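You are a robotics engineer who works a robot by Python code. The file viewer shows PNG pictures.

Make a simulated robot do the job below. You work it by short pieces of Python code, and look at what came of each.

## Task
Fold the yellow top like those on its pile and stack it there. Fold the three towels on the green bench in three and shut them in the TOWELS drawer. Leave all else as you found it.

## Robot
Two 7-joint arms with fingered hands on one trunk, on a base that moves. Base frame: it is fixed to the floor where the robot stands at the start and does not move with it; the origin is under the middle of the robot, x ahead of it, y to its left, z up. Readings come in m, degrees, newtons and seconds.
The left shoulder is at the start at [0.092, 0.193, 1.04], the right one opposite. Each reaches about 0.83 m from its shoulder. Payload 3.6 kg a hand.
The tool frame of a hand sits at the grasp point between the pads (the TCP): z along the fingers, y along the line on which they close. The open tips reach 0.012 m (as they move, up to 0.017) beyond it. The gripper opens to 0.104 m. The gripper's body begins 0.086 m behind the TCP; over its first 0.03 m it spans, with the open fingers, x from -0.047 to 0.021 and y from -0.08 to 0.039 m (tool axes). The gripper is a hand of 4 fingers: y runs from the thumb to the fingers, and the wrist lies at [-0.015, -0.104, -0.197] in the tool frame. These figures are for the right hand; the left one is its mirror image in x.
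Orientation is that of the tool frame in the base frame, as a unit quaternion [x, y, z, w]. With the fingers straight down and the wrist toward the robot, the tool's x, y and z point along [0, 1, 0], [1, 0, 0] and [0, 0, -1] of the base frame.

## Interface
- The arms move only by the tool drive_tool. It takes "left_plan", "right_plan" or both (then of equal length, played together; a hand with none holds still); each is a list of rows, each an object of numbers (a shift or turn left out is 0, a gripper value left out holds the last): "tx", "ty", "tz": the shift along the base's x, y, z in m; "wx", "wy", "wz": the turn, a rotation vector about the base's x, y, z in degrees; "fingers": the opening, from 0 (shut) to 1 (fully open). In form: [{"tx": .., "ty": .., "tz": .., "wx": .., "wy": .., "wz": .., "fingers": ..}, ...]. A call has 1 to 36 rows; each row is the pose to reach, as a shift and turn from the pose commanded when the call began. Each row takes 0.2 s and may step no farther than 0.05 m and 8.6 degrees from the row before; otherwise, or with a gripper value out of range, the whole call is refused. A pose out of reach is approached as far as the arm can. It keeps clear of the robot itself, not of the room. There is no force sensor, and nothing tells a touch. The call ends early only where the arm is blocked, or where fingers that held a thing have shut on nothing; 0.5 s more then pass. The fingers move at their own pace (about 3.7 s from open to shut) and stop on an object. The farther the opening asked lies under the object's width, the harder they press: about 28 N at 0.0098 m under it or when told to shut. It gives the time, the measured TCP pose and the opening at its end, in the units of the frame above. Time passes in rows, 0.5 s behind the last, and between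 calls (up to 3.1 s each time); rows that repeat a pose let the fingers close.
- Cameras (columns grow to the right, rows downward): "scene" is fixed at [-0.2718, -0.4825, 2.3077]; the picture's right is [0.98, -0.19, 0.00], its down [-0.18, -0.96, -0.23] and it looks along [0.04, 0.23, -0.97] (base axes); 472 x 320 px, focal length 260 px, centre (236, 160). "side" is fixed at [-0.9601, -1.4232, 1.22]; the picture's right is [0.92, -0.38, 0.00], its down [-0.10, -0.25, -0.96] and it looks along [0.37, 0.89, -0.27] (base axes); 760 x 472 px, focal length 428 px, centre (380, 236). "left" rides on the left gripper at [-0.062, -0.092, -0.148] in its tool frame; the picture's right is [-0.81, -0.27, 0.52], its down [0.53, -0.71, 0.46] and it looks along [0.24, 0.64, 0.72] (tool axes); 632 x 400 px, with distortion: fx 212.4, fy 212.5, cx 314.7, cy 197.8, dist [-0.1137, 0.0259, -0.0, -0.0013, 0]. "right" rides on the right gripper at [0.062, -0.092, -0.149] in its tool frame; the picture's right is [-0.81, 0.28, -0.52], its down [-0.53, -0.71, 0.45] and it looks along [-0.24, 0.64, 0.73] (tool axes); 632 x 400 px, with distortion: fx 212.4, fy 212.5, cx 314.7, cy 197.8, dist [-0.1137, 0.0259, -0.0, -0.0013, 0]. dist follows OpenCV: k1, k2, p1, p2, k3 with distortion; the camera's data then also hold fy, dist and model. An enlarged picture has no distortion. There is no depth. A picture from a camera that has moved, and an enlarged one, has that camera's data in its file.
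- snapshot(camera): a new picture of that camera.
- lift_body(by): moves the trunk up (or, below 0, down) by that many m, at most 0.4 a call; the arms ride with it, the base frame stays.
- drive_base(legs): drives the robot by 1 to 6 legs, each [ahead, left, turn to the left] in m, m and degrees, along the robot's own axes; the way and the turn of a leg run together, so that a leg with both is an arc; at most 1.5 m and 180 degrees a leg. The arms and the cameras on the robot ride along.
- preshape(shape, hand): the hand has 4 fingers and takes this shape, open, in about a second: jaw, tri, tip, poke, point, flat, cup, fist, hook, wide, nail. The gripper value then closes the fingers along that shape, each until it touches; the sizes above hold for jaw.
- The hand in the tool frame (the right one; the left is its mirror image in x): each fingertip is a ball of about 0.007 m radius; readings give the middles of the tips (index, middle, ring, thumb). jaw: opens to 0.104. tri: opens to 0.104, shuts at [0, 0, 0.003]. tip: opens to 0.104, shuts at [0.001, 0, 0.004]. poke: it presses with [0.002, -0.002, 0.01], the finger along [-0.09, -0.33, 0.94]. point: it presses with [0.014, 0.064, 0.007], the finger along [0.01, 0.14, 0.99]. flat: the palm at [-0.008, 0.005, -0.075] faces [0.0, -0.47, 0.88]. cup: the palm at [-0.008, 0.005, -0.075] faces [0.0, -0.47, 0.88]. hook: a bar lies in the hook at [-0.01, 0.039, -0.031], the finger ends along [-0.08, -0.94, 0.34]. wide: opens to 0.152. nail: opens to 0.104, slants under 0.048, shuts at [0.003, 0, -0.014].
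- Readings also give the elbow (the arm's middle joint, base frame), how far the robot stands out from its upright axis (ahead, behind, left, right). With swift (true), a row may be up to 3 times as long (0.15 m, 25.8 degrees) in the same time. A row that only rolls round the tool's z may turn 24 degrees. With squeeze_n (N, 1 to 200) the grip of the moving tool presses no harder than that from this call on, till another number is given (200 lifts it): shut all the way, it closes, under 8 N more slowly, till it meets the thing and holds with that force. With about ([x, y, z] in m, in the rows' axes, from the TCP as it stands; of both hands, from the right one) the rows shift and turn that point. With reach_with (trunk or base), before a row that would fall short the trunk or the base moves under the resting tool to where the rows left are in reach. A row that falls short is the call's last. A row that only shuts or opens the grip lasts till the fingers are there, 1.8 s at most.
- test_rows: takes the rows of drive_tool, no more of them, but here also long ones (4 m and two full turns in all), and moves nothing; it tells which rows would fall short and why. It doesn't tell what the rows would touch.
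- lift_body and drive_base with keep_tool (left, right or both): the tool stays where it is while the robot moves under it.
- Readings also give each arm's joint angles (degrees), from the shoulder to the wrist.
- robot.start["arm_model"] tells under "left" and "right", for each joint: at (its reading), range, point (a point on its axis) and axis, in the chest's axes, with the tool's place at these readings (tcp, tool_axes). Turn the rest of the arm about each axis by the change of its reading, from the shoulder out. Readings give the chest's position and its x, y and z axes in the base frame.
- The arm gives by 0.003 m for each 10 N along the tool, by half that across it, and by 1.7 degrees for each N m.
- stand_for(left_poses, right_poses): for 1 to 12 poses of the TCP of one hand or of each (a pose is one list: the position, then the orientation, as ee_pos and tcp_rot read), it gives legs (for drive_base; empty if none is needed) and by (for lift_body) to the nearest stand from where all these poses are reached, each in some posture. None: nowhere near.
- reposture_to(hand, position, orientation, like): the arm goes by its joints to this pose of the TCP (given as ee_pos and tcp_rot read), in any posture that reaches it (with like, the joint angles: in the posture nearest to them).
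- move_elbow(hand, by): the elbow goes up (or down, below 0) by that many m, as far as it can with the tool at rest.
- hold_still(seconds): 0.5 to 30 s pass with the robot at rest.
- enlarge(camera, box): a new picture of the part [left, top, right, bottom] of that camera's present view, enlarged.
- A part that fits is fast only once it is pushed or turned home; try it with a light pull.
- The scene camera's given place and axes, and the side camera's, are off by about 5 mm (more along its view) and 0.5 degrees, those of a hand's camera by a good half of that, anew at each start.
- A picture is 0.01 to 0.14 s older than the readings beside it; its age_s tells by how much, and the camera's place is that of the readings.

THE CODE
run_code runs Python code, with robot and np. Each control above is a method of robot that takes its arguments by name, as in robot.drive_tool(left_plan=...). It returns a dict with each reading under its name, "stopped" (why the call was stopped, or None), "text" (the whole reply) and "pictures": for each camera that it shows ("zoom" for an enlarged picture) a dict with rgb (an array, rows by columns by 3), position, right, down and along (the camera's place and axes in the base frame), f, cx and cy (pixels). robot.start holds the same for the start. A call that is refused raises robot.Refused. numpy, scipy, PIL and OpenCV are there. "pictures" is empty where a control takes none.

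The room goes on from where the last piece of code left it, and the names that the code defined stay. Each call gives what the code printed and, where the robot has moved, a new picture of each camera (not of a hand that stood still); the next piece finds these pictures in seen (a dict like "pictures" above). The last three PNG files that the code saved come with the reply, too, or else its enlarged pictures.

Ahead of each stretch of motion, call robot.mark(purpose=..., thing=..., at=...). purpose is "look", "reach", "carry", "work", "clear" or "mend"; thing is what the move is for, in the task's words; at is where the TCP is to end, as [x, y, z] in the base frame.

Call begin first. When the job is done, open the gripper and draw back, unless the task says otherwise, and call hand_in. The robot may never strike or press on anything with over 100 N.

Request:
begin()

```text
The code runs in /workdir/runs/start0.
time_s: 0.0
left_ee_pos: [0.5805, -0.0376, 0.8745]
left_tcp_rot: [0.707, 0.707, 0.0, 0.0]
left_finger_gap: 0.1037
left_shape: jaw
left_fingertips: [[-0.0056, 0.058, 0.0033], [0.0107, 0.0596, 0.003], [0.0277, 0.0604, -0.0004], [0.0, -0.0587, 0.0027]]
left_joint angles: [114.1, 14.2, -69.8, 97.2, 43.6, -98.3, 70.7]
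left_elbow: [0.397, 0.242, 0.986]
right_ee_pos: [0.3648, -0.445, 0.8766]
right_tcp_rot: [0.708, 0.706, 0.001, 0.001]
right_finger_gap: 0.1037
right_shape: jaw
right_fingertips: [[0.0061, 0.0578, 0.0031], [-0.0109, 0.059, 0.0035], [-0.0282, 0.0591, 0.0], [-0.0003, -0.0593, 0.0015]]
right_joint angles: [53.3, 139.9, -51.7, 127.7, -36.9, 10.8, 154.9]
right_elbow: [0.043, -0.411, 1.258]
trunk travel left (down, up): [-0.267, 0.269]
robot x, y, heading: [0.0022, 0.0016, 0.0]
stands out: [0.66, 0.29, 0.31, 0.53]
chest position: [0.0763, 0.0, 1.0512]
chest axes: [[0.8103, 0.0, -0.586], [0.0, 1.0, 0.0], [0.586, 0.0, 0.8103]]
at 0 s; pictures: scene, right, left, side
```

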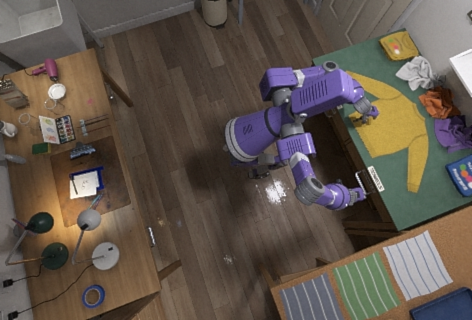

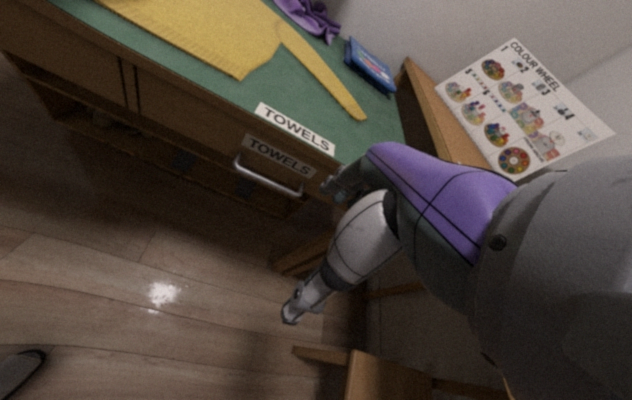

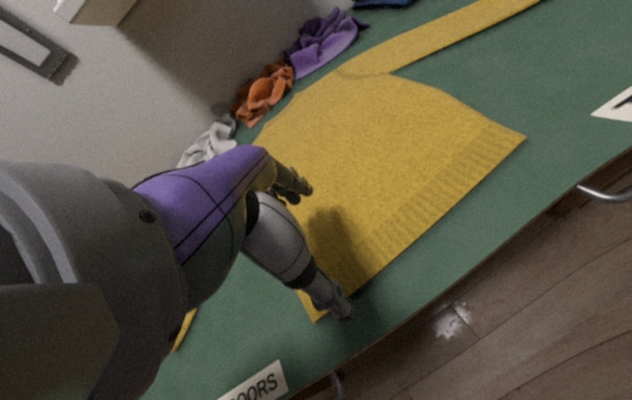

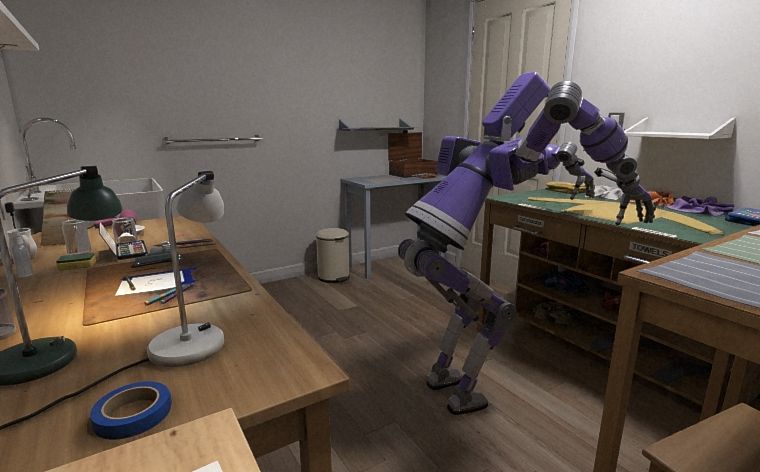

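```python
from PIL import Image
import numpy as np
print(robot.start.keys())
print(robot.start['arm_model'])
def save(p,name,scale=1):
    im=Image.fromarray(p['rgb'])
    if scale!=1: im=im.resize((int(im.width*scale),int(im.height*scale)),Image.LANCZOS)
    im.save(name)
r=robot.enlarge(camera='scene',box=[312,10,472,130]); z1=r['pictures']['zoom']; save(z1,'z1.png'); print({k:v for k,v in z1.items() if k!='rgb'}, z1['rgb'].shape)
r=robot.enlarge(camera='scene',box=[312,110,472,240]); z2=r['pictures']['zoom']; save(z2,'z2.png')
r=robot.enlarge(camera='scene',box=[262,200,472,320]); z3=r['pictures']['zoom']; save(z3,'z3.png')
```

```text
dict_keys(['stopped', 'text', 'time_s', 'left_ee_pos', 'left_tcp_rot', 'left_finger_gap', 'left_shape', 'left_fingertips', 'left_joint angles', 'left_elbow', 'right_ee_pos', 'right_tcp_rot', 'right_finger_gap', 'right_shape', 'right_fingertips', 'right_joint angles', 'right_elbow', 'trunk travel left (down, up)', 'robot x, y, heading', 'stands out', 'chest position', 'chest axes', 'pictures', 'arm_model'])
{'left': {'at': [114.09, 14.17, -69.83, 97.16, 43.59, -98.34, 70.66], 'range': [[-66.0, 170.0], [-23.0, 147.0], [-147.0, 147.0], [2.0, 144.0], [-164.0, 164.0], [-115.0, 115.0], [-172.0, 172.0]], 'point': [[0.02, 0.1246, 0.0], [0.02, 0.1926, 0.0], [0.1028, 0.2155, 0.037], [0.2982, 0.2425, 0.1354], [0.3202, 0.1602, 0.1812], [0.312, -0.0226, 0.2509], [0.3645, -0.0226, 0.2347]], 'axis': [[0.0, -1.0, 0.0], [-0.4082, 0.0, 0.9129], [-0.8851, -0.2448, -0.3958], [0.4603, -0.3344, -0.8224], [0.0419, 0.9335, -0.3561], [-0.278, -0.3314, -0.9016], [-0.9556, -0.0001, 0.2947]], 'slides': [False, False, False, False, False, False, False], 'tcp': [0.5122, -0.0376, 0.1522], 'tool_axes': [[-0.0002, 1.0, -0.0003], [0.8104, 0.0003, 0.5858], [0.5858, -0.0001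, -0.8104]]}, 'right': {'at': [53.32, 139.86, -51.72, 127.72, -36.92, 10.84, 154.95], 'range': [[-66.0, 170.0], [-23.0, 147.0], [-147.0, 147.0], [2.0, 144.0], [-164.0, 164.0], [-115.0, 115.0], [-172.0, 172.0]], 'point': [[0.02, -0.1246, 0.0], [0.02, -0.1926, 0.0], [-0.0374, -0.253, 0.0427], [-0.1487, -0.4113, 0.1481], [-0.0578, -0.4442, 0.1506], [0.1358, -0.46, 0.126], [0.1884, -0.46, 0.1099]], 'axis': [[0.0, -1.0, 0.0], [-0.5974, 0.0, -0.802], [-0.6131, -0.6447, 0.4567], [0.1487, 0.4736, 0.8681], [0.9888, -0.0804, -0.1255], [0.1251, 0.9055, 0.4056], [0.956, -0.0006, -0.2935]], 'slides': [False, False, False, False, False, False, False], 'tcp': [0.3362, -0.4451, 0.0276], 'tool_axes': [[0.0009, 1.0, 0.0008], [0.8097, -0.0012, 0.5868], [0.5868, 0.0002, -0.8097]]}}
{'position': array([-0.2718, -0.4825,  2.3077]), 'right': array([ 0.9824, -0.187 ,  0.    ]), 'down': array([-0.1819, -0.9553, -0.2329]), 'along': array([ 0.0436,  0.2288, -0.9725]), 'f': 693.1, 'cx': -157.3, 'cy': 400.0, 'age_s': 0.041} (320, 472, 3)
at 0 s; pictures: z1.png, z2.png, z3.png
```

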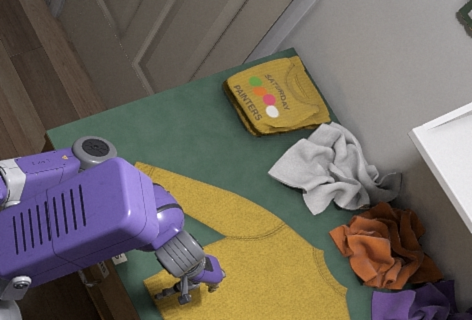

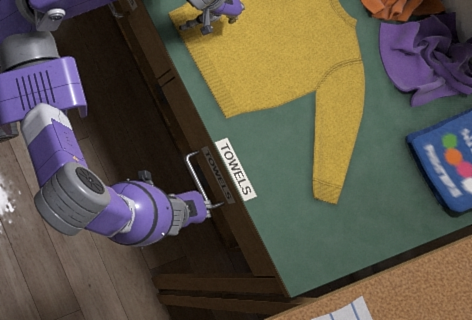

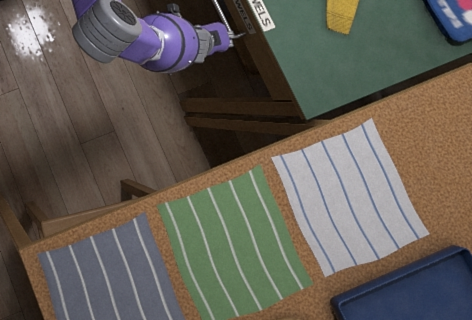

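```python
def zoom(cam,box,name=None,scale=2):
    r=robot.enlarge(camera=cam,box=box); z=r['pictures']['zoom']
    if name: save(z,name,scale)
    return z
zp=zoom('scene',[368,22,428,64],'z1.png')
zt=zoom('scene',[385,50,472,125],'z2.png')
zt2=zoom('scene',[412,110,472,200],'z3.png')
print(zp['rgb'].shape, zp['f'], zt['f'], zt2['f'])
```

```text
(320, 472, 3) 1980.3 1108.9 924.1
at 0 s; pictures: z1.png, z2.png, z3.png
```

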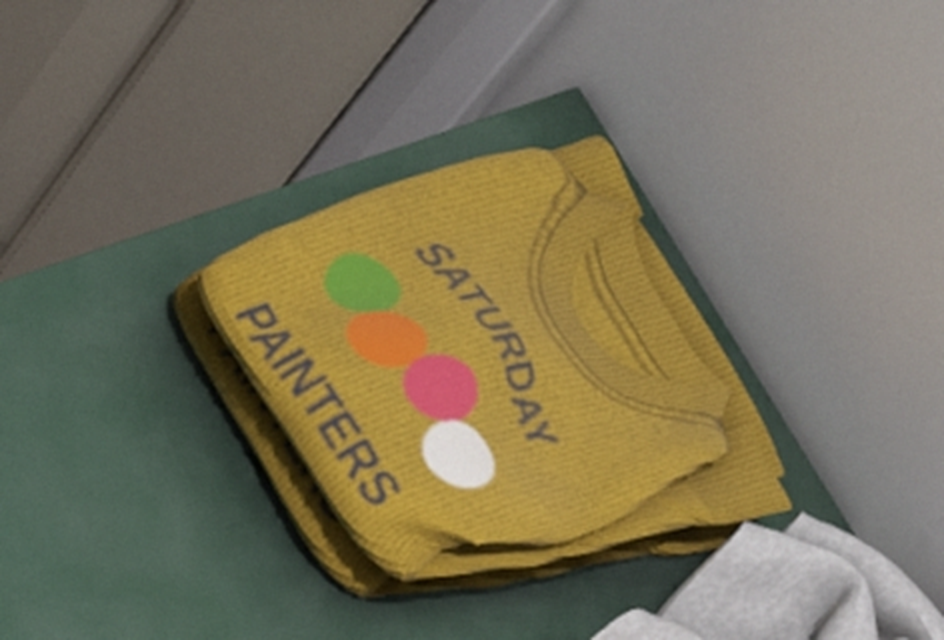

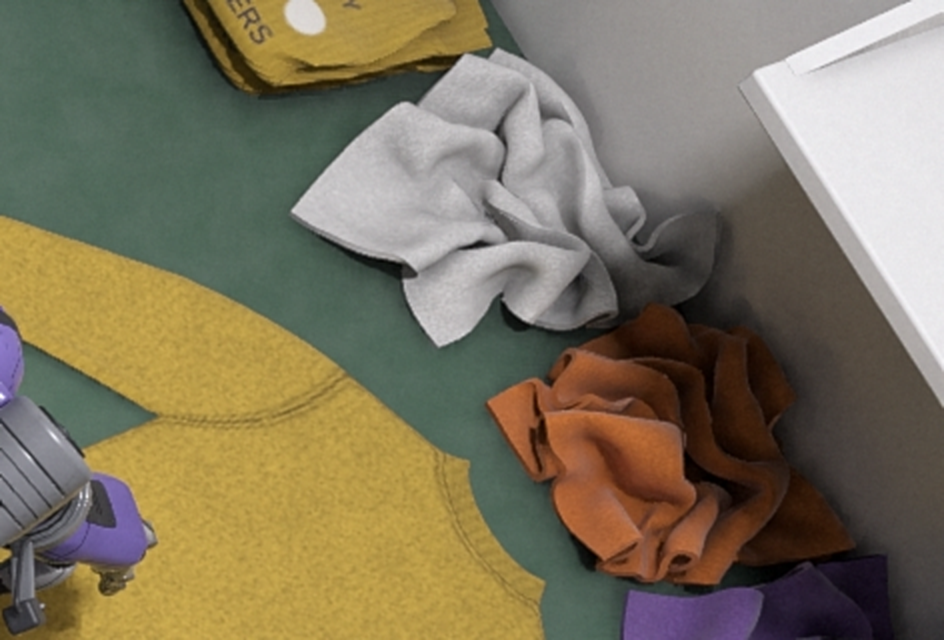

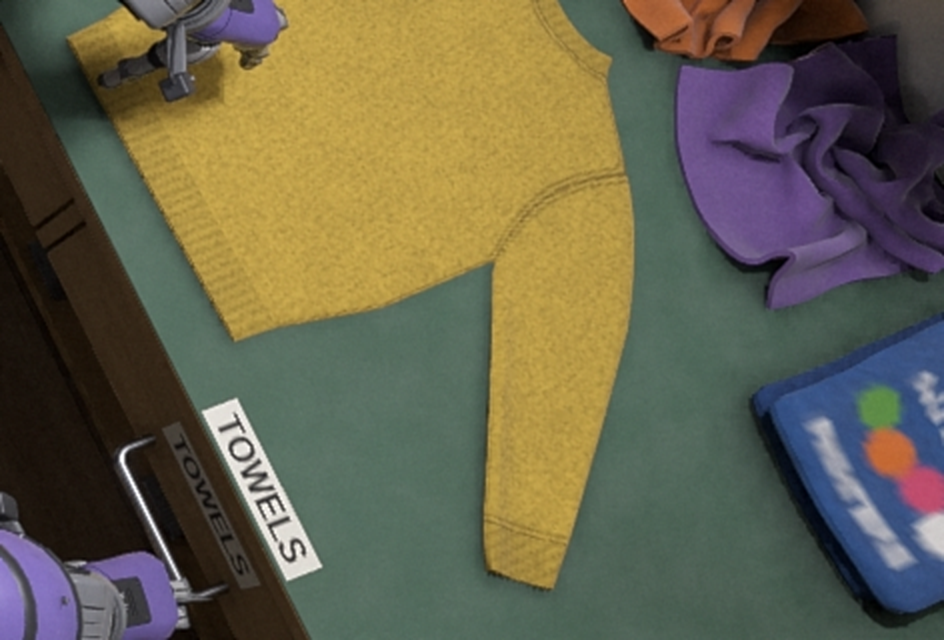

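```python
s1=zoom('side',[480,150,640,260],'z1.png',1.5)
s2=zoom('side',[610,160,760,290],'z2.png',1.5)
s3=zoom('side',[470,170,760,400],'z3.png',1.5)
```

```text
at 0 s; pictures: z1.png, z2.png, z3.png
```

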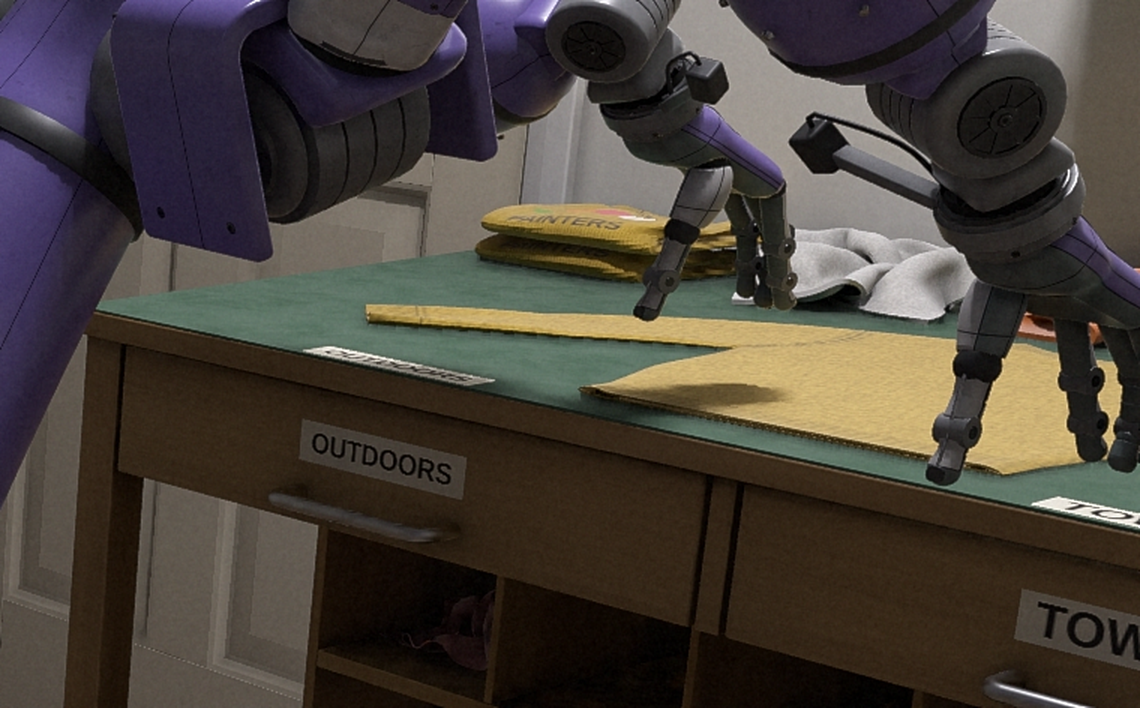

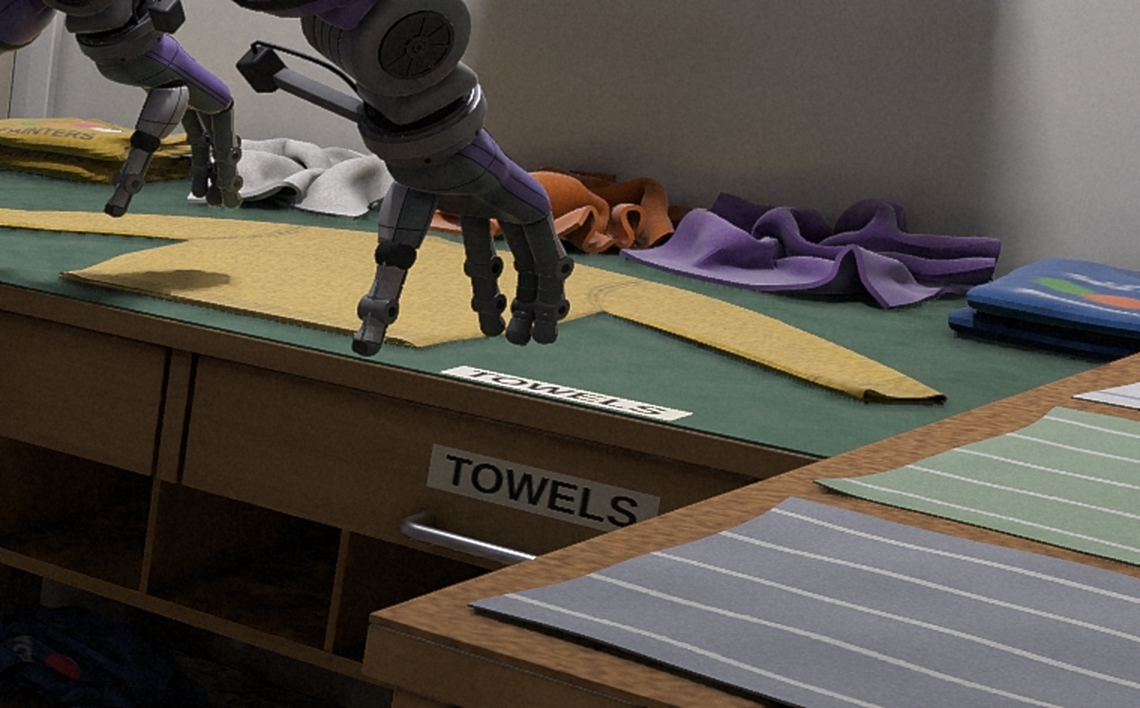

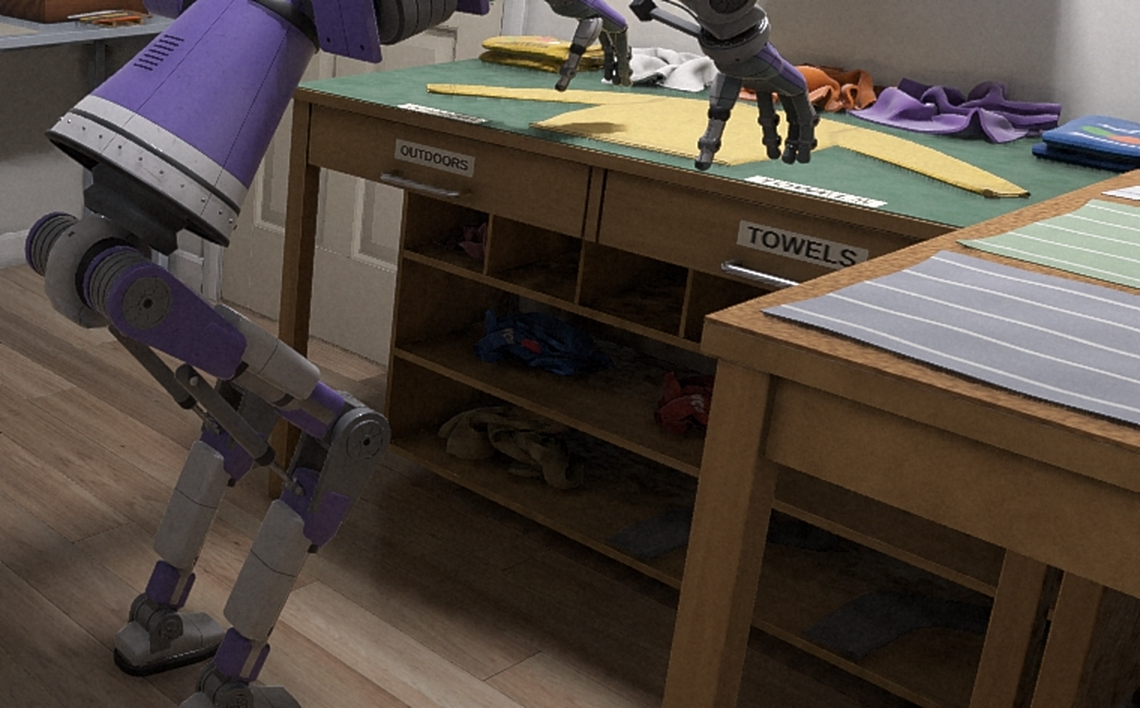

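```python
import cv2
def ray(p,u,v):
    if 'dist' in p and p.get('dist') is not None:
        K=np.array([[p['f'],0,p['cx']],[0,p.get('fy',p['f']),p['cy']],[0,0,1.]])
        x,y=cv2.undistortPointsIter(np.array([[[u,v]]],float),K,np.array(p['dist'],float),None,None,(3,100,1e-9))[0,0]
    else:
        x=(u-p['cx'])/p['f']; y=(v-p['cy'])/p['f']
    d=np.array(p['along'])+x*np.array(p['right'])+y*np.array(p['down'])
    return np.array(p['position'],float),d/np.linalg.norm(d)
def onz(p,u,v,z):
    o,d=ray(p,u,v); return o+d*(z-o[2])/d[2]
def tri(*obs):
    A=np.zeros((3,3));b=np.zeros(3);R=[]
    for p,u,v in obs:
        o,d=ray(p,u,v);M=np.eye(3)-np.outer(d,d);A+=M;b+=M@o;R.append((o,M))
    X=np.linalg.solve(A,b)
    return X,[round(float(np.linalg.norm(M@(X-o))),4) for o,M in R]
def proj(p,X):
    X=np.asarray(X,float)-np.array(p['position'])
    z=X@np.array(p['along']);x=X@np.array(p['right'])/z;y=X@np.array(p['down'])/z
    if 'dist' in p and p.get('dist') is not None:
        k1,k2,p1,p2,k3=p['dist'];r2=x*x+y*y;rad=1+k1*r2+k2*r2**2+k3*r2**3
        x,y=x*rad+2*p1*x*y+p2*(r2+2*x*x),y*rad+p1*(r2+2*y*y)+2*p2*x*y
    u=p['cx']+p['f']*x; v=p['cy']+p.get('fy',p['f'])*y
    u=np.where(z>0.01,u,-1e4)
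    return np.stack([u,v],-1)
np.set_printoptions(precision=4,suppress=True)
print('hemR',tri((zt2,236/2,340/2),(s2,420/1.5,346/1.5)))
print('cuffR1',tri((zt2,487/2,570/2),(s2,862/1.5,402/1.5)))
print('cuffR2',tri((zt2,553/2,589/2),(s2,945/1.5,401/1.5)))
print('hemL',tri((zt2,68/2,42/2),(s2,60/1.5,274/1.5)))
print('lab1',tri((zt2,202/2,411/2),(s2,440/1.5,374/1.5)))
print('lab2',tri((zt2,322/2,568/2),(s2,692/1.5,414/1.5)))
print('lab3',tri((zt2,287/2,580/2),(s2,675/1.5,420/1.5)))
L=robot.start['pictures']['left'];Rr=robot.start['pictures']['right']
print({k:v for k,v in L.items() if k!='rgb'})
print('hemR',tri((zt2,236/2,340/2),(s2,420/1.5,346/1.5),(L,528,137),(Rr,240,80)))
print('hemL',tri((zt2,68/2,42/2),(s2,60/1.5,274/1.5),(L,314,322)))
```

```text
hemR (array([ 0.5951, -0.2654,  0.8036]), [0.003, 0.003])
cuffR1 (array([ 0.7359, -0.4876,  0.8032]), [0.0043, 0.0043])
cuffR2 (array([ 0.7816, -0.5121,  0.8055]), [0.0045, 0.0045])
hemL (array([0.5316, 0.0185, 0.8056]), [0.0038, 0.0038])
lab1 (array([ 0.5506, -0.3178,  0.7996]), [0.0034, 0.0034])
lab2 (array([ 0.6052, -0.4608,  0.8018]), [0.0044, 0.0044])
lab3 (array([ 0.5757, -0.4666,  0.802 ]), [0.0021, 0.0021])
{'position': array([ 0.4878, -0.0991,  1.0228]), 'right': array([-0.2748, -0.8097, -0.5185]), 'down': array([-0.7129,  0.5335, -0.455 ]), 'along': array([ 0.645 ,  0.2446, -0.7238]), 'f': 212.4, 'cx': 314.7, 'cy': 197.8, 'fy': 212.5, 'dist': array([-0.1137,  0.0259, -0.    , -0.0013,  0.    ]), 'model': 'radial', 'age_s': 0.037}
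hemR (array([ 0.5967, -0.2621,  0.8024]), [0.0055, 0.0012, 0.003, 0.0034])
hemL (array([0.5332, 0.0212, 0.8055]), [0.0052, 0.0031, 0.0034])
at 0 s; pictures: none, as the robot has not moved
```

```python
ZT=0.80
def ortho(pics,O,ex,ey,xr,yr,z=ZT,res=0.0015,grid=0.1,lab=True):
    # image: up = +ex, left = +ey
    xs=np.arange(xr[1],xr[0],-res);ys=np.arange(yr[1],yr[0],-res)
    X,Y=np.meshgrid(xs,ys,indexing='ij')
    P=np.array([O[0],O[1],z])+X[...,None]*np.array([ex[0],ex[1],0])+Y[...,None]*np.array([ey[0],ey[1],0])
    out=np.zeros(X.shape+(3,),np.float32);W=np.zeros(X.shape,np.float32)
    for p in pics:
        uv=proj(p,P).astype(np.float32);h,w=p['rgb'].shape[:2]
        u=uv[...,0]-0.5;v=uv[...,1]-0.5
        wt=np.clip(np.minimum(np.minimum(u,w-1-u),np.minimum(v,h-1-v)),0,12)
        im=cv2.remap(p['rgb'],u,v,cv2.INTER_CUBIC).astype(np.float32)
        out+=im*wt[...,None];W+=wt
    out=(out/np.maximum(W,1e-6)[...,None]).clip(0,255).astype(np.uint8)
    raw=out.copy()
    if grid:
        ov=out.copy()
        for gx in np.arange(np.ceil(xr[0]/grid-1e-6)*grid,xr[1],grid):
            r=int(round((xr[1]-gx)/res));cv2.line(ov,(0,r),(ov.shape[1],r),(255,255,255),1)
        for gy in np.arange(np.ceil(yr[0]/grid-1e-6)*grid,yr[1],grid):
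            c=int(round((yr[1]-gy)/res));cv2.line(ov,(c,0),(c,ov.shape[0]),(255,255,255),1)
        out=cv2.addWeighted(ov,0.3,out,0.7,0)
        for gx in np.arange(np.ceil(xr[0]/grid-1e-6)*grid,xr[1],grid):
            r=int(round((xr[1]-gx)/res));cv2.putText(out,'%.2f'%gx,(2,r-2),0,0.42,(0,255,255),1,cv2.LINE_AA)
        for gy in np.arange(np.ceil(yr[0]/grid-1e-6)*grid,yr[1],grid):
            c=int(round((yr[1]-gy)/res));cv2.putText(out,'%.2f'%gy,(c+2,12),0,0.42,(0,255,255),1,cv2.LINE_AA)
    return out,raw
def mosaic(boxes=None):
    if boxes is None:
        boxes=[[x,y,x+100,y+68] for y in (15,70,125,180) for x in (305,372)]
    return [zoom('scene',b) for b in boxes]
M0=mosaic()
im,raw=ortho(M0,(0,0),(1,0),(0,1),(0.2,1.35),(-0.85,0.85))
Image.fromarray(im).save('top.png')
```

```text
at 0 s; pictures: top.png
```

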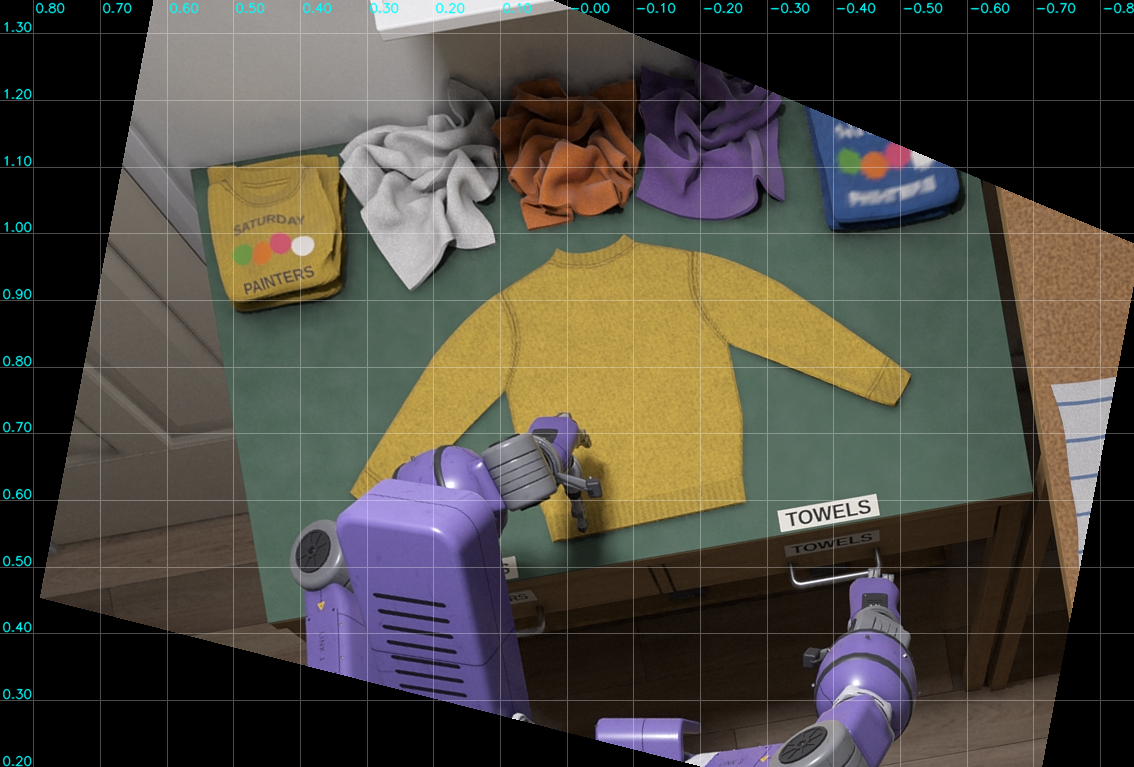

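```python
TH=np.radians(9.67);EU=np.array([np.cos(TH),np.sin(TH),0]);EV=np.array([-np.sin(TH),np.cos(TH),0]);EZ=np.array([0,0,1.]);OB=np.array([0.5145,-0.125,0])
def B(u,v,z): return OB+u*EU+v*EV+z*EZ
def toB(X): X=np.asarray(X)-OB; return np.array([X@EU,X@EV,X[...,2]]).T
def top(pics,name='top.png',ur=(-0.15,0.8),vr=(-0.65,0.65),z=ZT,res=0.0012,grid=0.1):
    im,raw=ortho(pics,OB,EU,EV,ur,vr,z,res,grid);Image.fromarray(im).save(name);return raw
top(M0)
s4=zoom('side',[600,90,760,190],'z2.png',1.5)
s5=zoom('side',[535,170,605,205],'z3.png',1.5)
S=robot.start['pictures']
print('shelf corner',toB(tri((zt,755/2,72/2),(S['side'],626,132))[0]))
print('handle',toB(tri((zt2,122/2,452/2),(s2,407/1.5,524/1.5),(Rr,238,163))[0]), toB(tri((zt2,186/2,596/2),(Rr,298,194))[0]))
```

```text
shelf corner [0.4758 0.153  1.1404]
handle [-0.0191 -0.2024  0.6942] [-0.0182 -0.3381  0.6869]
at 0 s; pictures: top.png, z2.png, z3.png
```

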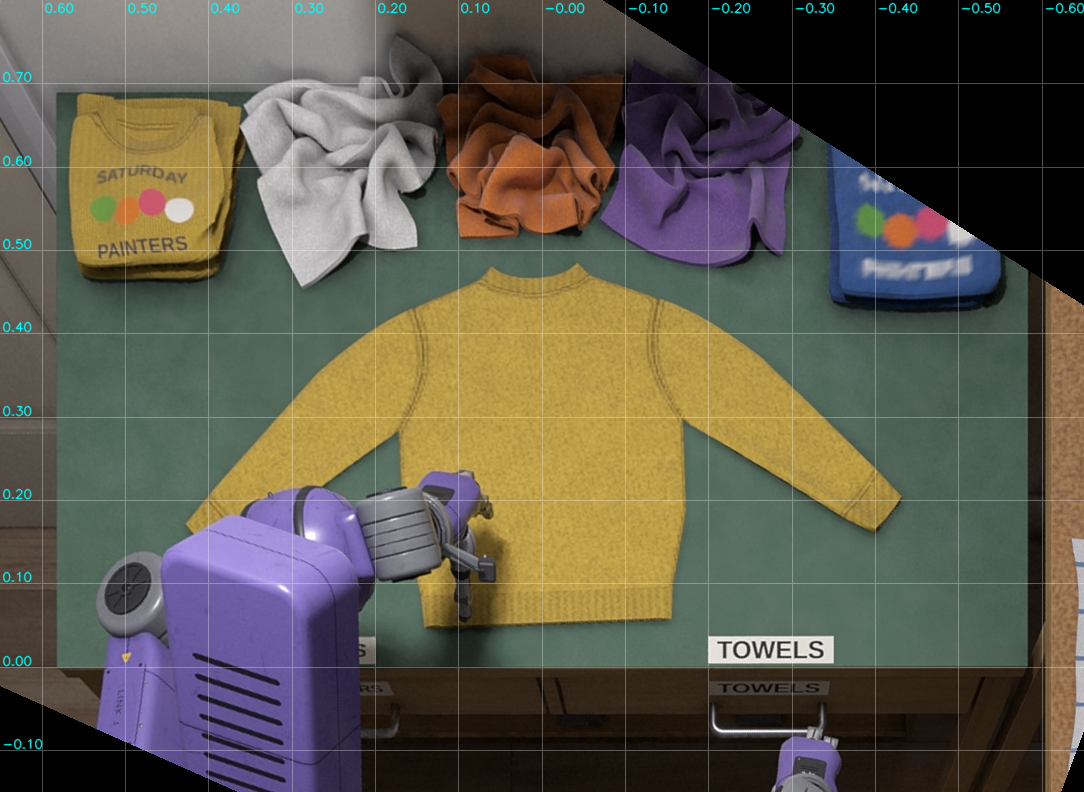

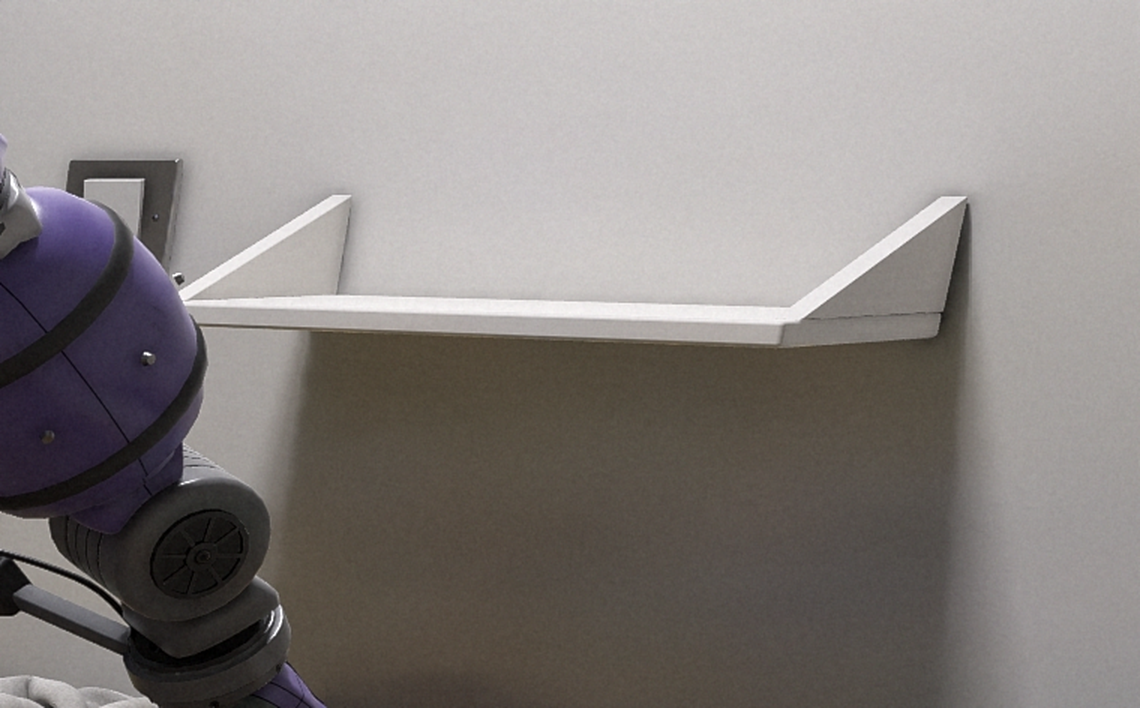

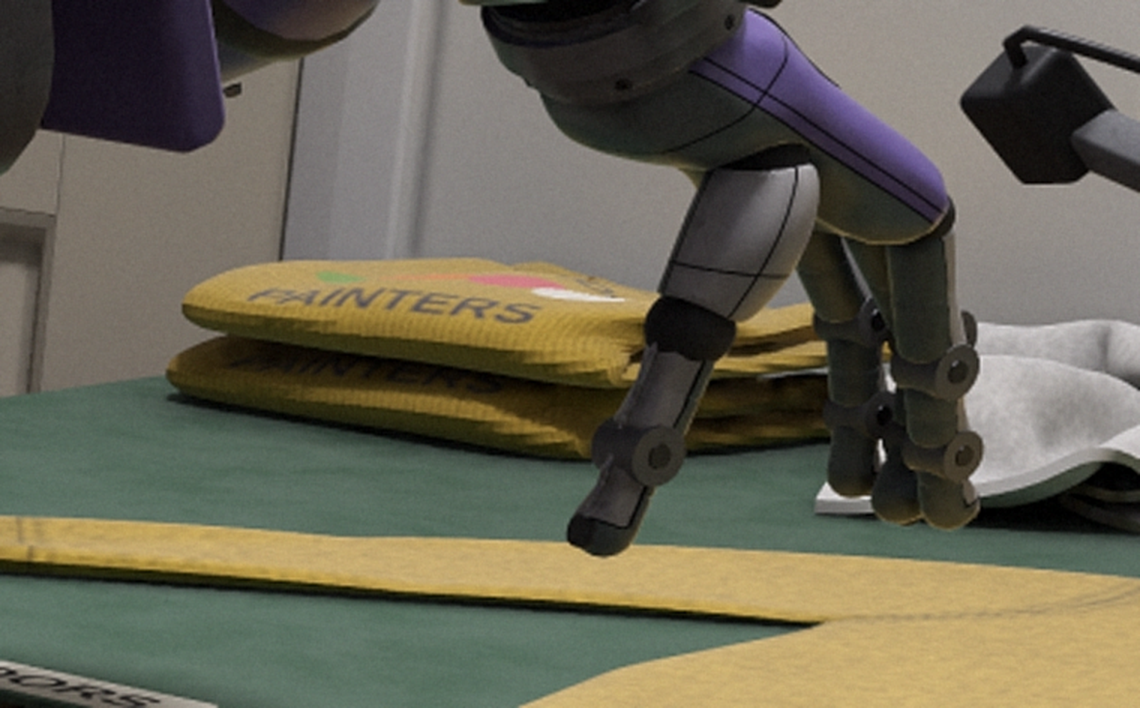

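```python
hl=[zoom('left',b) for b in ([250,20,490,172],[400,0,632,150],[250,150,490,302],[160,250,400,400],[430,70,632,200])]
hr=[zoom('right',b) for b in ([90,0,300,130],[220,20,420,150],[210,90,370,200])]
a,_=ortho(hl,OB,EU,EV,(-0.05,0.55),(-0.6,0.5),ZT,0.001,0.05)
b,_=ortho(hr,OB,EU,EV,(-0.05,0.55),(-0.6,0.5),ZT,0.001,0.05)
c,_=ortho(M0,OB,EU,EV,(-0.05,0.55),(-0.6,0.5),ZT,0.001,0.05)
Image.fromarray(a).save('z1.png');Image.fromarray(b).save('z2.png');Image.fromarray(c).save('z3.png')
```

```text
at 0 s; pictures: z1.png, z2.png, z3.png
```

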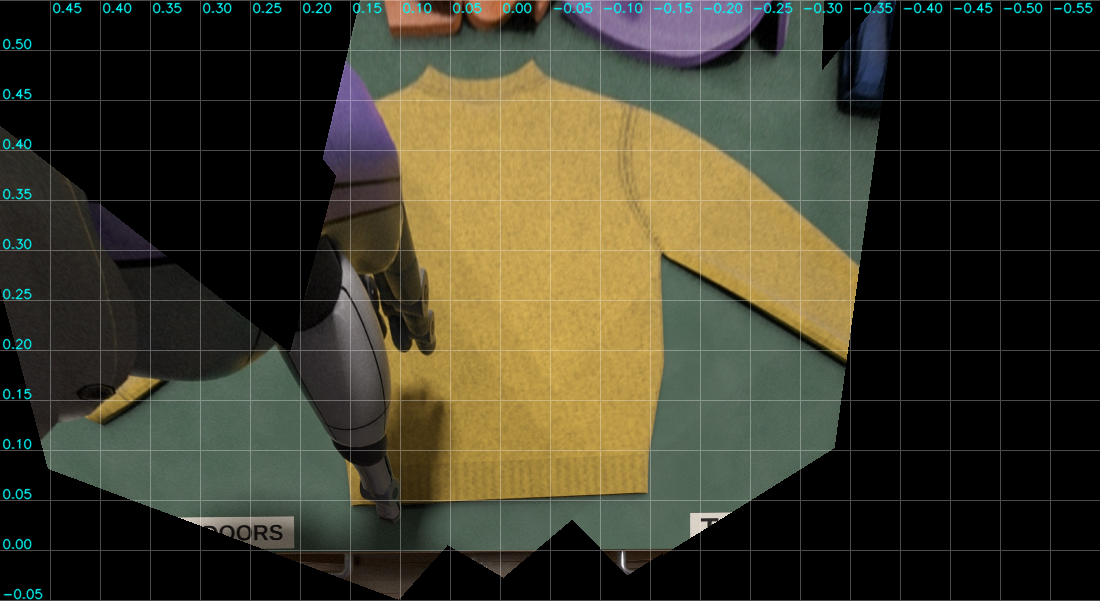

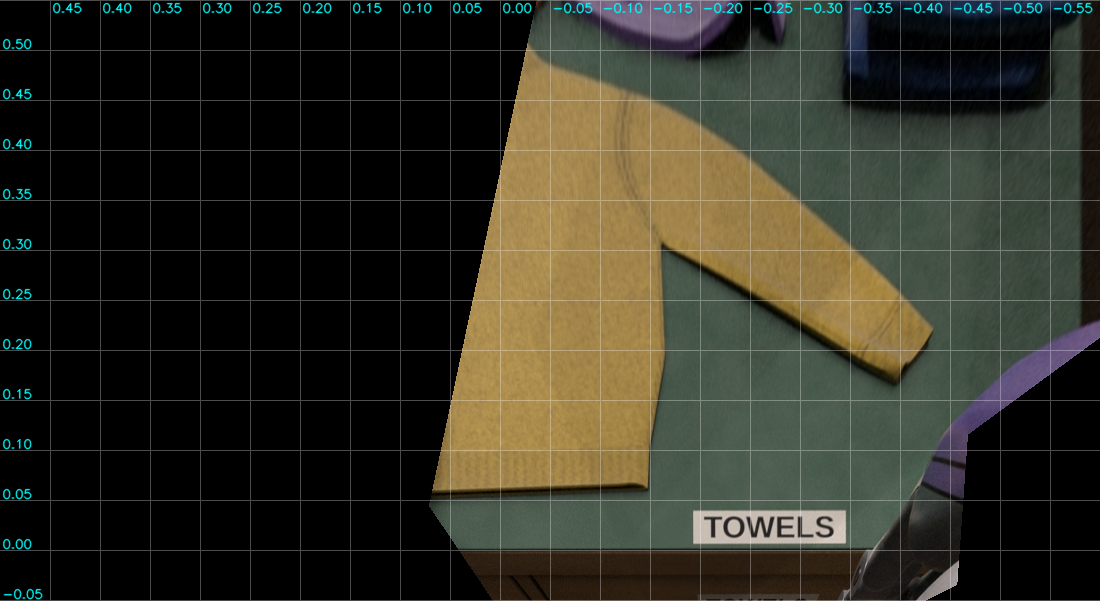

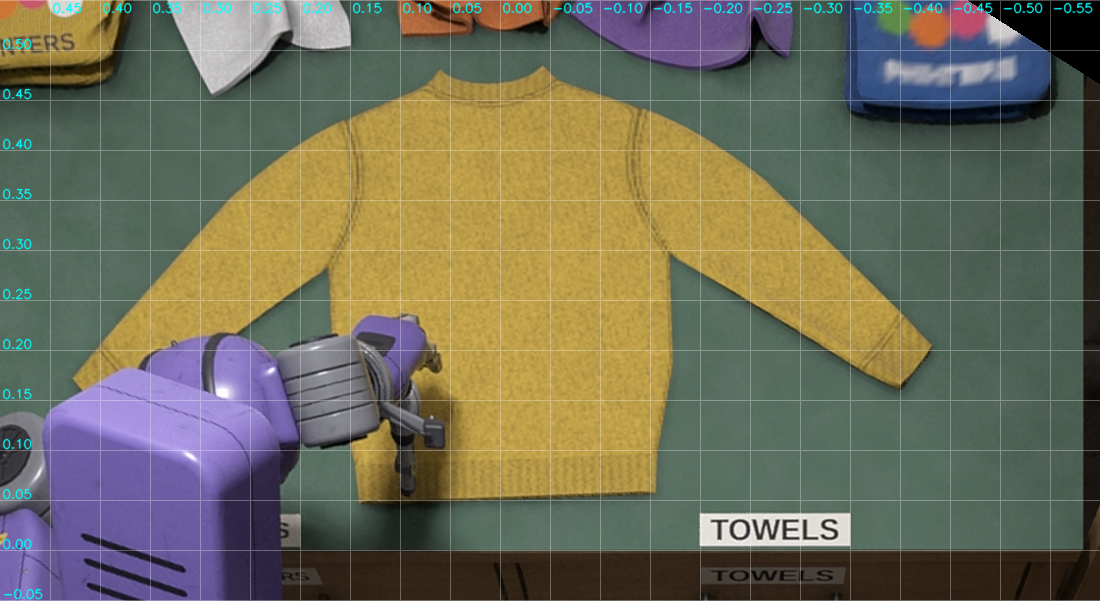

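```python
from scipy.spatial.transform import Rotation as Rot, Slerp
from scipy.optimize import least_squares
R0=np.array([[0,1,0],[1,0,0],[0,0,-1.]]).T
def ori(yaw=0,pitch=0,roll=0):
    return Rot.from_euler('ZYX',[np.degrees(TH)+yaw,-pitch,roll],degrees=True)*Rot.from_matrix(R0)
def unori(R):
    e=(R*Rot.from_matrix(R0).inv()).as_euler('ZYX',degrees=True);return np.array([(e[0]-np.degrees(TH)+180)%360-180,-e[1],e[2]])
AM=robot.start['arm_model']
def fk(h,q):
    m=AM[h];R=np.eye(3);t=np.zeros(3);pts=[]
    for i in range(7):
        a=np.array(m['axis'][i]);p=np.array(m['point'][i]);pts.append(R@p+t)
        Ri=cv2.Rodrigues(a/np.linalg.norm(a)*np.radians(q[i]-m['at'][i]))[0]
        t=t+R@(p-Ri@p);R=R@Ri
    return R@np.array(m['tcp'])+t,R@np.array(m['tool_axes']).T,pts
def chest(u,v,hd,z=1.051,pitch=35.9,dx=0.075):
    R=Rot.from_euler('ZY',[np.degrees(TH)+hd,pitch],degrees=True).as_matrix()
    a=TH+np.radians(hd);return B(u,v,z)+dx*np.array([np.cos(a),np.sin(a),0]),R
def ik(h,C,P,R,q0,w=0.0003):
    c,Rc=C;Pl=Rc.T@(P-c);Rl=Rc.T@R.as_matrix();rg=np.array(AM[h]['range']);q0=np.clip(q0,rg[:,0]+3.1,rg[:,1]-3.1)
    def f(q):
        p,r,pts=fk(h,q);el=Rc@pts[3]+c
        return np.r_[(p-Pl)*10,cv2.Rodrigues(r@Rl.T)[0].ravel(),w*(q-q0),[max(0,0.95-el[2])*2,max(0,0.17-abs(pts[3][1]))*2]]
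    s=least_squares(f,q0,bounds=(rg[:,0]+3,rg[:,1]-3),x_scale=30,max_nfev=60);p,r,pts=fk(h,s.x)
    return s.x,np.linalg.norm(p-Pl),np.degrees(np.linalg.norm(cv2.Rodrigues(r@Rl.T)[0])),toB(Rc@pts[3]+c)
QN=np.array([60,50,-60,90,20,-20,60.])
def chk(h,C,poses,q0=QN):
    q=np.array(q0,float)
    for ps in poses:
        q,e,er,el=ik(h,C,B(*ps[:3]),ori(*ps[3:]),q)
        print(h,ps,'err %.3f %.1f'%(e,er),np.round(q).astype(int),'elbow',np.round(el,2))
print('robot in bench',toB(np.array([0.0022,0.0016,0])))
for z,p,dx in((1.051,35.9,0.075),(1.17,25,0.07)):
  C=chest(-0.36,-0.14,0,z,p,dx);print(z)
  chk('left',C,[(0.19,-0.395,0.81,-39),(0.19,-0.1,0.98,-39),(0.16,0.26,0.85,-39),(0.1,-0.03,0.83,-10)],robot.start['left_joint angles'])
  chk('right',C,[(0.08,-0.14,0.81,90),(0.08,-0.04,0.82,90,-30)],robot.start['right_joint angles'])
  C=chest(-0.36,0.16,0,z,p,dx)
  chk('right',C,[(0.16,0.405,0.81,41),(0.16,0.1,0.98,41),(0.18,-0.26,0.85,41),(0.1,0.03,0.83,10)],robot.start['right_joint angles'])
  chk('left',C,[(0.07,0.14,0.81,-90),(0.07,0.04,0.82,-90,-30)],robot.start['left_joint angles'])
```

```text
robot in bench [-0.4838  0.2109  0.    ]
1.051
left (0.19, -0.395, 0.81, -39) err 0.003 2.9 [120 -10 -90  70  58 -59  48] elbow [ 0.03 -0.03  1.01]
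left (0.19, -0.1, 0.98, -39) err 0.000 0.0 [133  37 -73 103  83 -76  29] elbow [-0.01  0.22  1.08]
left (0.16, 0.26, 0.85, -39) err 0.000 0.0 [117  83 -78  93 108 -61 -34] elbow [-0.2   0.36  1.03]
left (0.1, -0.03, 0.83, -10) err 0.000 0.1 [107  52 -73 137  49 -88  70] elbow [-0.06  0.28  0.98]
right (0.08, -0.14, 0.81, 90) err 0.000 0.1 [-36 144  62 114 -65  34 152] elbow [-0.01 -0.5   1.11]
right (0.08, -0.04, 0.82, 90, -30) err 0.039 39.3 [-61 144  90 118 -95  43 169] elbow [-0.   -0.49  1.01]
right (0.16, 0.405, 0.81, 41) err 0.002 2.1 [120  -6 -90  79  56 -62  51] elbow [0.04 0.03 1.01]
right (0.16, 0.1, 0.98, 41) err 0.000 0.0 [131  43 -71 111  85 -77  29] elbow [-0.02 -0.22  1.07]
right (0.18, -0.26, 0.85, 41) err 0.000 0.0 [112  78 -71  83 110 -65 -41] elbow [-0.18 -0.33  1.03]
right (0.1, 0.03, 0.83, 10) err 0.000 0.1 [101  55 -65 138  49 -88  66] elbow [-0.08 -0.27  0.97]
left (0.07, 0.14, 0.81, -90) err 0.000 0.1 [105  35 -71 115  86 -67 -15] elbow [-0.01  0.51  0.95]
left (0.07, 0.04, 0.82, -90, -30) err 0.000 0.5 [126  -1 -89  87  90 -83  -2] elbow [0.04 0.32 1.04]
1.17
left (0.19, -0.395, 0.81, -39) err 0.003 3.5 [ 92 -12 -90  60  43 -51  45] elbow [ 0.01 -0.04  1.05]
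left (0.19, -0.1, 0.98, -39) err 0.000 0.0 [107  40 -77 109  68 -67  31] elbow [-0.02  0.23  1.13]
left (0.16, 0.26, 0.85, -39) err 0.000 0.1 [ 84  78 -74  88 109 -45 -43] elbow [-0.19  0.35  1.12]
left (0.1, -0.03, 0.83, -10) err 0.000 0.1 [ 63  47 -61 130  25 -82  60] elbow [-0.12  0.26  0.99]
right (0.08, -0.14, 0.81, 90) err 0.000 0.0 [ 87  38 -84 106 -98  52 152] elbow [-0.04 -0.5   1.04]
right (0.08, -0.04, 0.82, 90, -30) err 0.000 0.1 [  91    1  -82   83 -114   87  169] elbow [ 0.01 -0.31  1.04]
right (0.16, 0.405, 0.81, 41) err 0.002 2.4 [ 91  -8 -90  70  40 -55  47] elbow [0.01 0.04 1.04]
right (0.16, 0.1, 0.98, 41) err 0.000 0.0 [105  45 -75 116  69 -68  31] elbow [-0.04 -0.24  1.13]
right (0.18, -0.26, 0.85, 41) err 0.000 0.1 [ 79  73 -64  78 110 -52 -50] elbow [-0.17 -0.32  1.1 ]
right (0.1, 0.03, 0.83, 10) err 0.000 0.1 [ 54  47 -50 131  25 -82  52] elbow [-0.15 -0.25  0.97]
left (0.07, 0.14, 0.81, -90) err 0.000 0.1 [ 79  34 -75 107  75 -59 -25] elbow [-0.04  0.5   1.01]
left (0.07, 0.04, 0.82, -90, -30) err 0.001 0.7 [ 96  -1 -90  82  72 -80  -7] elbow [0.02 0.32 1.06]
at 0 s; pictures: none, as the robot has not moved
```

```python
from scipy.interpolate import PchipInterpolator
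OB0=OB.copy();TH0=TH;EU0=EU.copy();EV0=EV.copy()
def setframe(o,th):
    global OB,TH,EU,EV
    OB=np.array([o[0],o[1],0.]);TH=th;EU=np.array([np.cos(TH),np.sin(TH),0]);EV=np.array([-np.sin(TH),np.cos(TH),0])
OFFS={'scene':np.array([0.0005,0.008,0]),'side':np.zeros(3)}
def fix(p,cam):
    if cam not in OFFS: return p
    p=dict(p);M0_=np.array([EU0,EV0,EZ]);M1=np.array([EU,EV,EZ])
    p['position']=OB+M1.T@(M0_@(p['position']-OB0)+OFFS[cam])
    for k in('right','down','along'): p[k]=M1.T@M0_@p[k]
    return p
def zoom(cam,box,name=None,scale=2):
    z=fix(robot.enlarge(camera=cam,box=[int(x) for x in box])['pictures']['zoom'],cam)
    if name: save(z,name,scale)
    return z
def snap(cam): return fix(robot.snapshot(camera=cam)['pictures'][cam],cam)
SC0=robot.start['pictures']['scene'];SD0=robot.start['pictures']['side']
last=robot.start;CMD={};FING={'left':1.0,'right':1.0};TIPLOG=[]
def sync(r=None,hands=('left','right')):
    r=r or last
    for h in hands: CMD[h]=(np.array(r[h+'_ee_pos'],float),Rot.from_quat(r[h+'_tcp_rot']))
sync()
def upd(r,show=True):
    global last;last=r
    for h in('left','right'): TIPLOG.append((h,r[h+'_shape'],r[h+'_finger_gap'],np.array(r[h+'_fingertips'])))
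    if show: st()
    return r
def base():
    x,y,hd=last['robot x, y, heading'];b=toB(np.array([x,y,0]));return b[0],b[1],hd-np.degrees(TH)
def st():
    r=last;print('t',r['time_s'],'stopped',r['stopped'],'base',np.round(base(),3),'chest',np.round(toB(np.array(r['chest position'])),3),'pitch %.1f'%np.degrees(np.arcsin(-r['chest axes'][0][2])),'out',r['stands out'])
    for h in('left','right'):
        p=np.array(r[h+'_ee_pos']);print(' ',h,np.round(toB(p),4),np.round(unori(Rot.from_quat(r[h+'_tcp_rot'])),1),'gap',r[h+'_finger_gap'],'dev mm',np.round((toB(p)-toB(CMD[h][0]))*1000,1),'q',np.round(r[h+'_joint angles']).astype(int),'el',np.round(toB(np.array(r[h+'_elbow'])),2))
def cur(h): return np.r_[toB(CMD[h][0]),unori(CMD[h][1])]
def plan(h,wps):
    # wps: (rows, (u,v,z), (yaw,pitch,roll) or None, opening in m or None)
    c=np.r_[cur(h),FING[h]];T=[0];V=[c]
    for w in wps:
        w=list(w)+[None]*(4-len(w));n,p,o,f=w;c=c.copy()
        if p is not None: c[:3]=p
        if o is not None:
            o=np.array(list(np.atleast_1d(o))+[0,0],float)[:3]
            if len(T)==1: V[0][3]+=360*np.round((o[0]-V[0][3])/360) if abs(o[0]-V[0][3])>270 else 0
            c[3:6]=o
        if f is not None: c[6]=min(1,max(0,f/0.104))
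        T.append(T[-1]+n);V.append(c)
    return PchipInterpolator(T,np.array(V))(np.arange(1,T[-1]+1))
def rows(h,X,lim=1):
    p0,Rc=CMD[h];out=[];pp,pR=p0,Rc
    for x in X:
        p=B(*x[:3]);R=ori(*x[3:6]);d=p-p0;w=(R*Rc.inv()).as_rotvec(degrees=True)
        s=np.linalg.norm(p-pp);a=np.degrees((R*pR.inv()).magnitude())
        assert s<=0.0499*lim and a<=8.55*lim,(h,'step',len(out),s,a)
        pp,pR=p,R;out.append(dict(tx=float(d[0]),ty=float(d[1]),tz=float(d[2]),wx=float(w[0]),wy=float(w[1]),wz=float(w[2]),fingers=float(np.clip(x[6],0,1))))
    return out
def go(L=None,R=None,test=False,show=True,**kw):
    X={h:(w if isinstance(w,np.ndarray) else plan(h,w)) for h,w in(('left',L),('right',R)) if w is not None}
    n=max(len(x) for x in X.values())
    for h in X: X[h]=np.vstack([X[h]]+[X[h][-1:]]*(n-len(X[h])))
    lim=3 if kw.get('swift') else 1
    if test:
        for h in X: rows(h,X[h],lim)
        idx=np.unique(np.round(np.linspace(0,n-1,min(n,36))).astype(int))
        r=robot.test_rows(**{h+'_plan':rows(h,X[h][idx],50) for h in X});print(r['text']);return r
    for h in X: rows(h,X[h],lim)
    for i in range(0,n,36):
        r=robot.drive_tool(**{h+'_plan':rows(h,X[h][i:i+36],lim) for h in X},**kw)
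        bad=False
        for h in X:
            x=X[h][i:i+36][-1];CMD[h]=(B(*x[:3]),ori(*x[3:6]));FING[h]=float(np.clip(x[6],0,1))
            if np.linalg.norm(CMD[h][0]-r[h+'_ee_pos'])>0.015: bad=True
        upd(r,False)
        if r['stopped'] or bad:
            print('!!',r['text']);st();sync(r,X.keys());raise RuntimeError('stopped')
    if show: st()
    return r
def mark(purpose,thing,p): robot.mark(purpose=purpose,thing=thing,at=[float(x) for x in B(*p)])
def drive_to(u,v,hd,**kw):
    bu,bv,bh=base();a=np.radians(bh);d=np.array([u-bu,v-bv]);t=np.radians(hd-bh)
    l=np.array([[np.cos(a),np.sin(a)],[-np.sin(a),np.cos(a)]])@d
    if abs(t)>1e-4:
        Vm=np.array([[np.sin(t),-(1-np.cos(t))],[1-np.cos(t),np.sin(t)]])/t;l=np.linalg.solve(Vm,l)
    r=robot.drive_base(legs=[[float(l[0]),float(l[1]),float(hd-bh)]],**kw);sync(r);return upd(r)
def lift(by,**kw):
    r=robot.lift_body(by=by,**kw);sync(r);return upd(r)
mark('reach','yellow top',(0.162,0.401,0.81))
lift(0.12)
r=drive_to(-0.35,0.2,0)
print(r['text'])
```

```text
t 2.0 stopped None base [-0.484  0.211 -9.67 ] chest [-0.431  0.2    1.164] pitch 29.2 out [0.66, 0.26, 0.26, 0.53]
  left [0.0799 0.0752 0.9937] [-9.7 -0.2 -0.2] gap 0.1037 dev mm [0. 0. 0.] q [  92    3  -47   92   22 -107   50] el [-0.1   0.33  1.03]
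  right [-0.2013 -0.2901  0.9957] [-9.7 -0.   0.2] gap 0.1037 dev mm [0. 0. 0.] q [ 36 144 -47 125  13  10 110] el [-0.49 -0.19  1.4 ]
t 3.9 stopped None base [-0.355  0.201  0.03 ] chest [-0.297  0.199  1.164] pitch 29.2 out [0.66, 0.26, 0.26, 0.53]
  left [0.2283 0.1607 0.9948] [-0.  -0.1 -0.2] gap 0.1037 dev mm [0. 0. 0.] q [  92    3  -47   92   22 -107   50] el [0.01 0.39 1.03]
  right [ 0.0121 -0.2462  0.9966] [-0.   0.2 -0. ] gap 0.1037 dev mm [0. 0. 0.] q [ 36 145 -47 125  13  10 110] el [-0.29 -0.19  1.4 ]
time_s: 3.9
left_ee_pos: [0.7126, 0.0718, 0.9948]
left_tcp_rot: [0.645, 0.764, -0.002, 0.001]
left_finger_gap: 0.1037
left_shape: jaw
left_fingertips: [[-0.0056, 0.058, 0.0033], [0.0107, 0.0596, 0.003], [0.0277, 0.0604, -0.0004], [0.0, -0.0587, 0.0027]]
left_joint angles: [92.1, 3.0, -46.9, 92.2, 21.7, -107.3, 50.1]
left_elbow: [0.458, 0.257, 1.029]
right_ee_pos: [0.5678, -0.3657, 0.9966]
right_tcp_rot: [0.645, 0.764, 0.001, 0.001]
right_finger_gap: 0.1037
right_shape: jaw
right_fingertips: [[0.0061, 0.0578, 0.0031], [-0.0109, 0.059, 0.0035], [-0.0282, 0.0591, 0.0], [-0.0003, -0.0593, 0.0015]]
right_joint angles: [35.7, 144.6, -47.4, 125.2, 13.2, 9.6, 110.5]
right_elbow: [0.264, -0.363, 1.397]
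trunk travel left (down, up): [-0.388, 0.149]
robot x, y, heading: [0.1308, 0.0138, 9.7]
stands out: [0.66, 0.26, 0.26, 0.53]
chest position: [0.1886, 0.0212, 1.1639]
chest axes: [[0.8608, 0.1457, -0.4876], [-0.1669, 0.986, 0.0], [0.4807, 0.0814, 0.8731]]
at 4 s; pictures: scene, right, left, side
```

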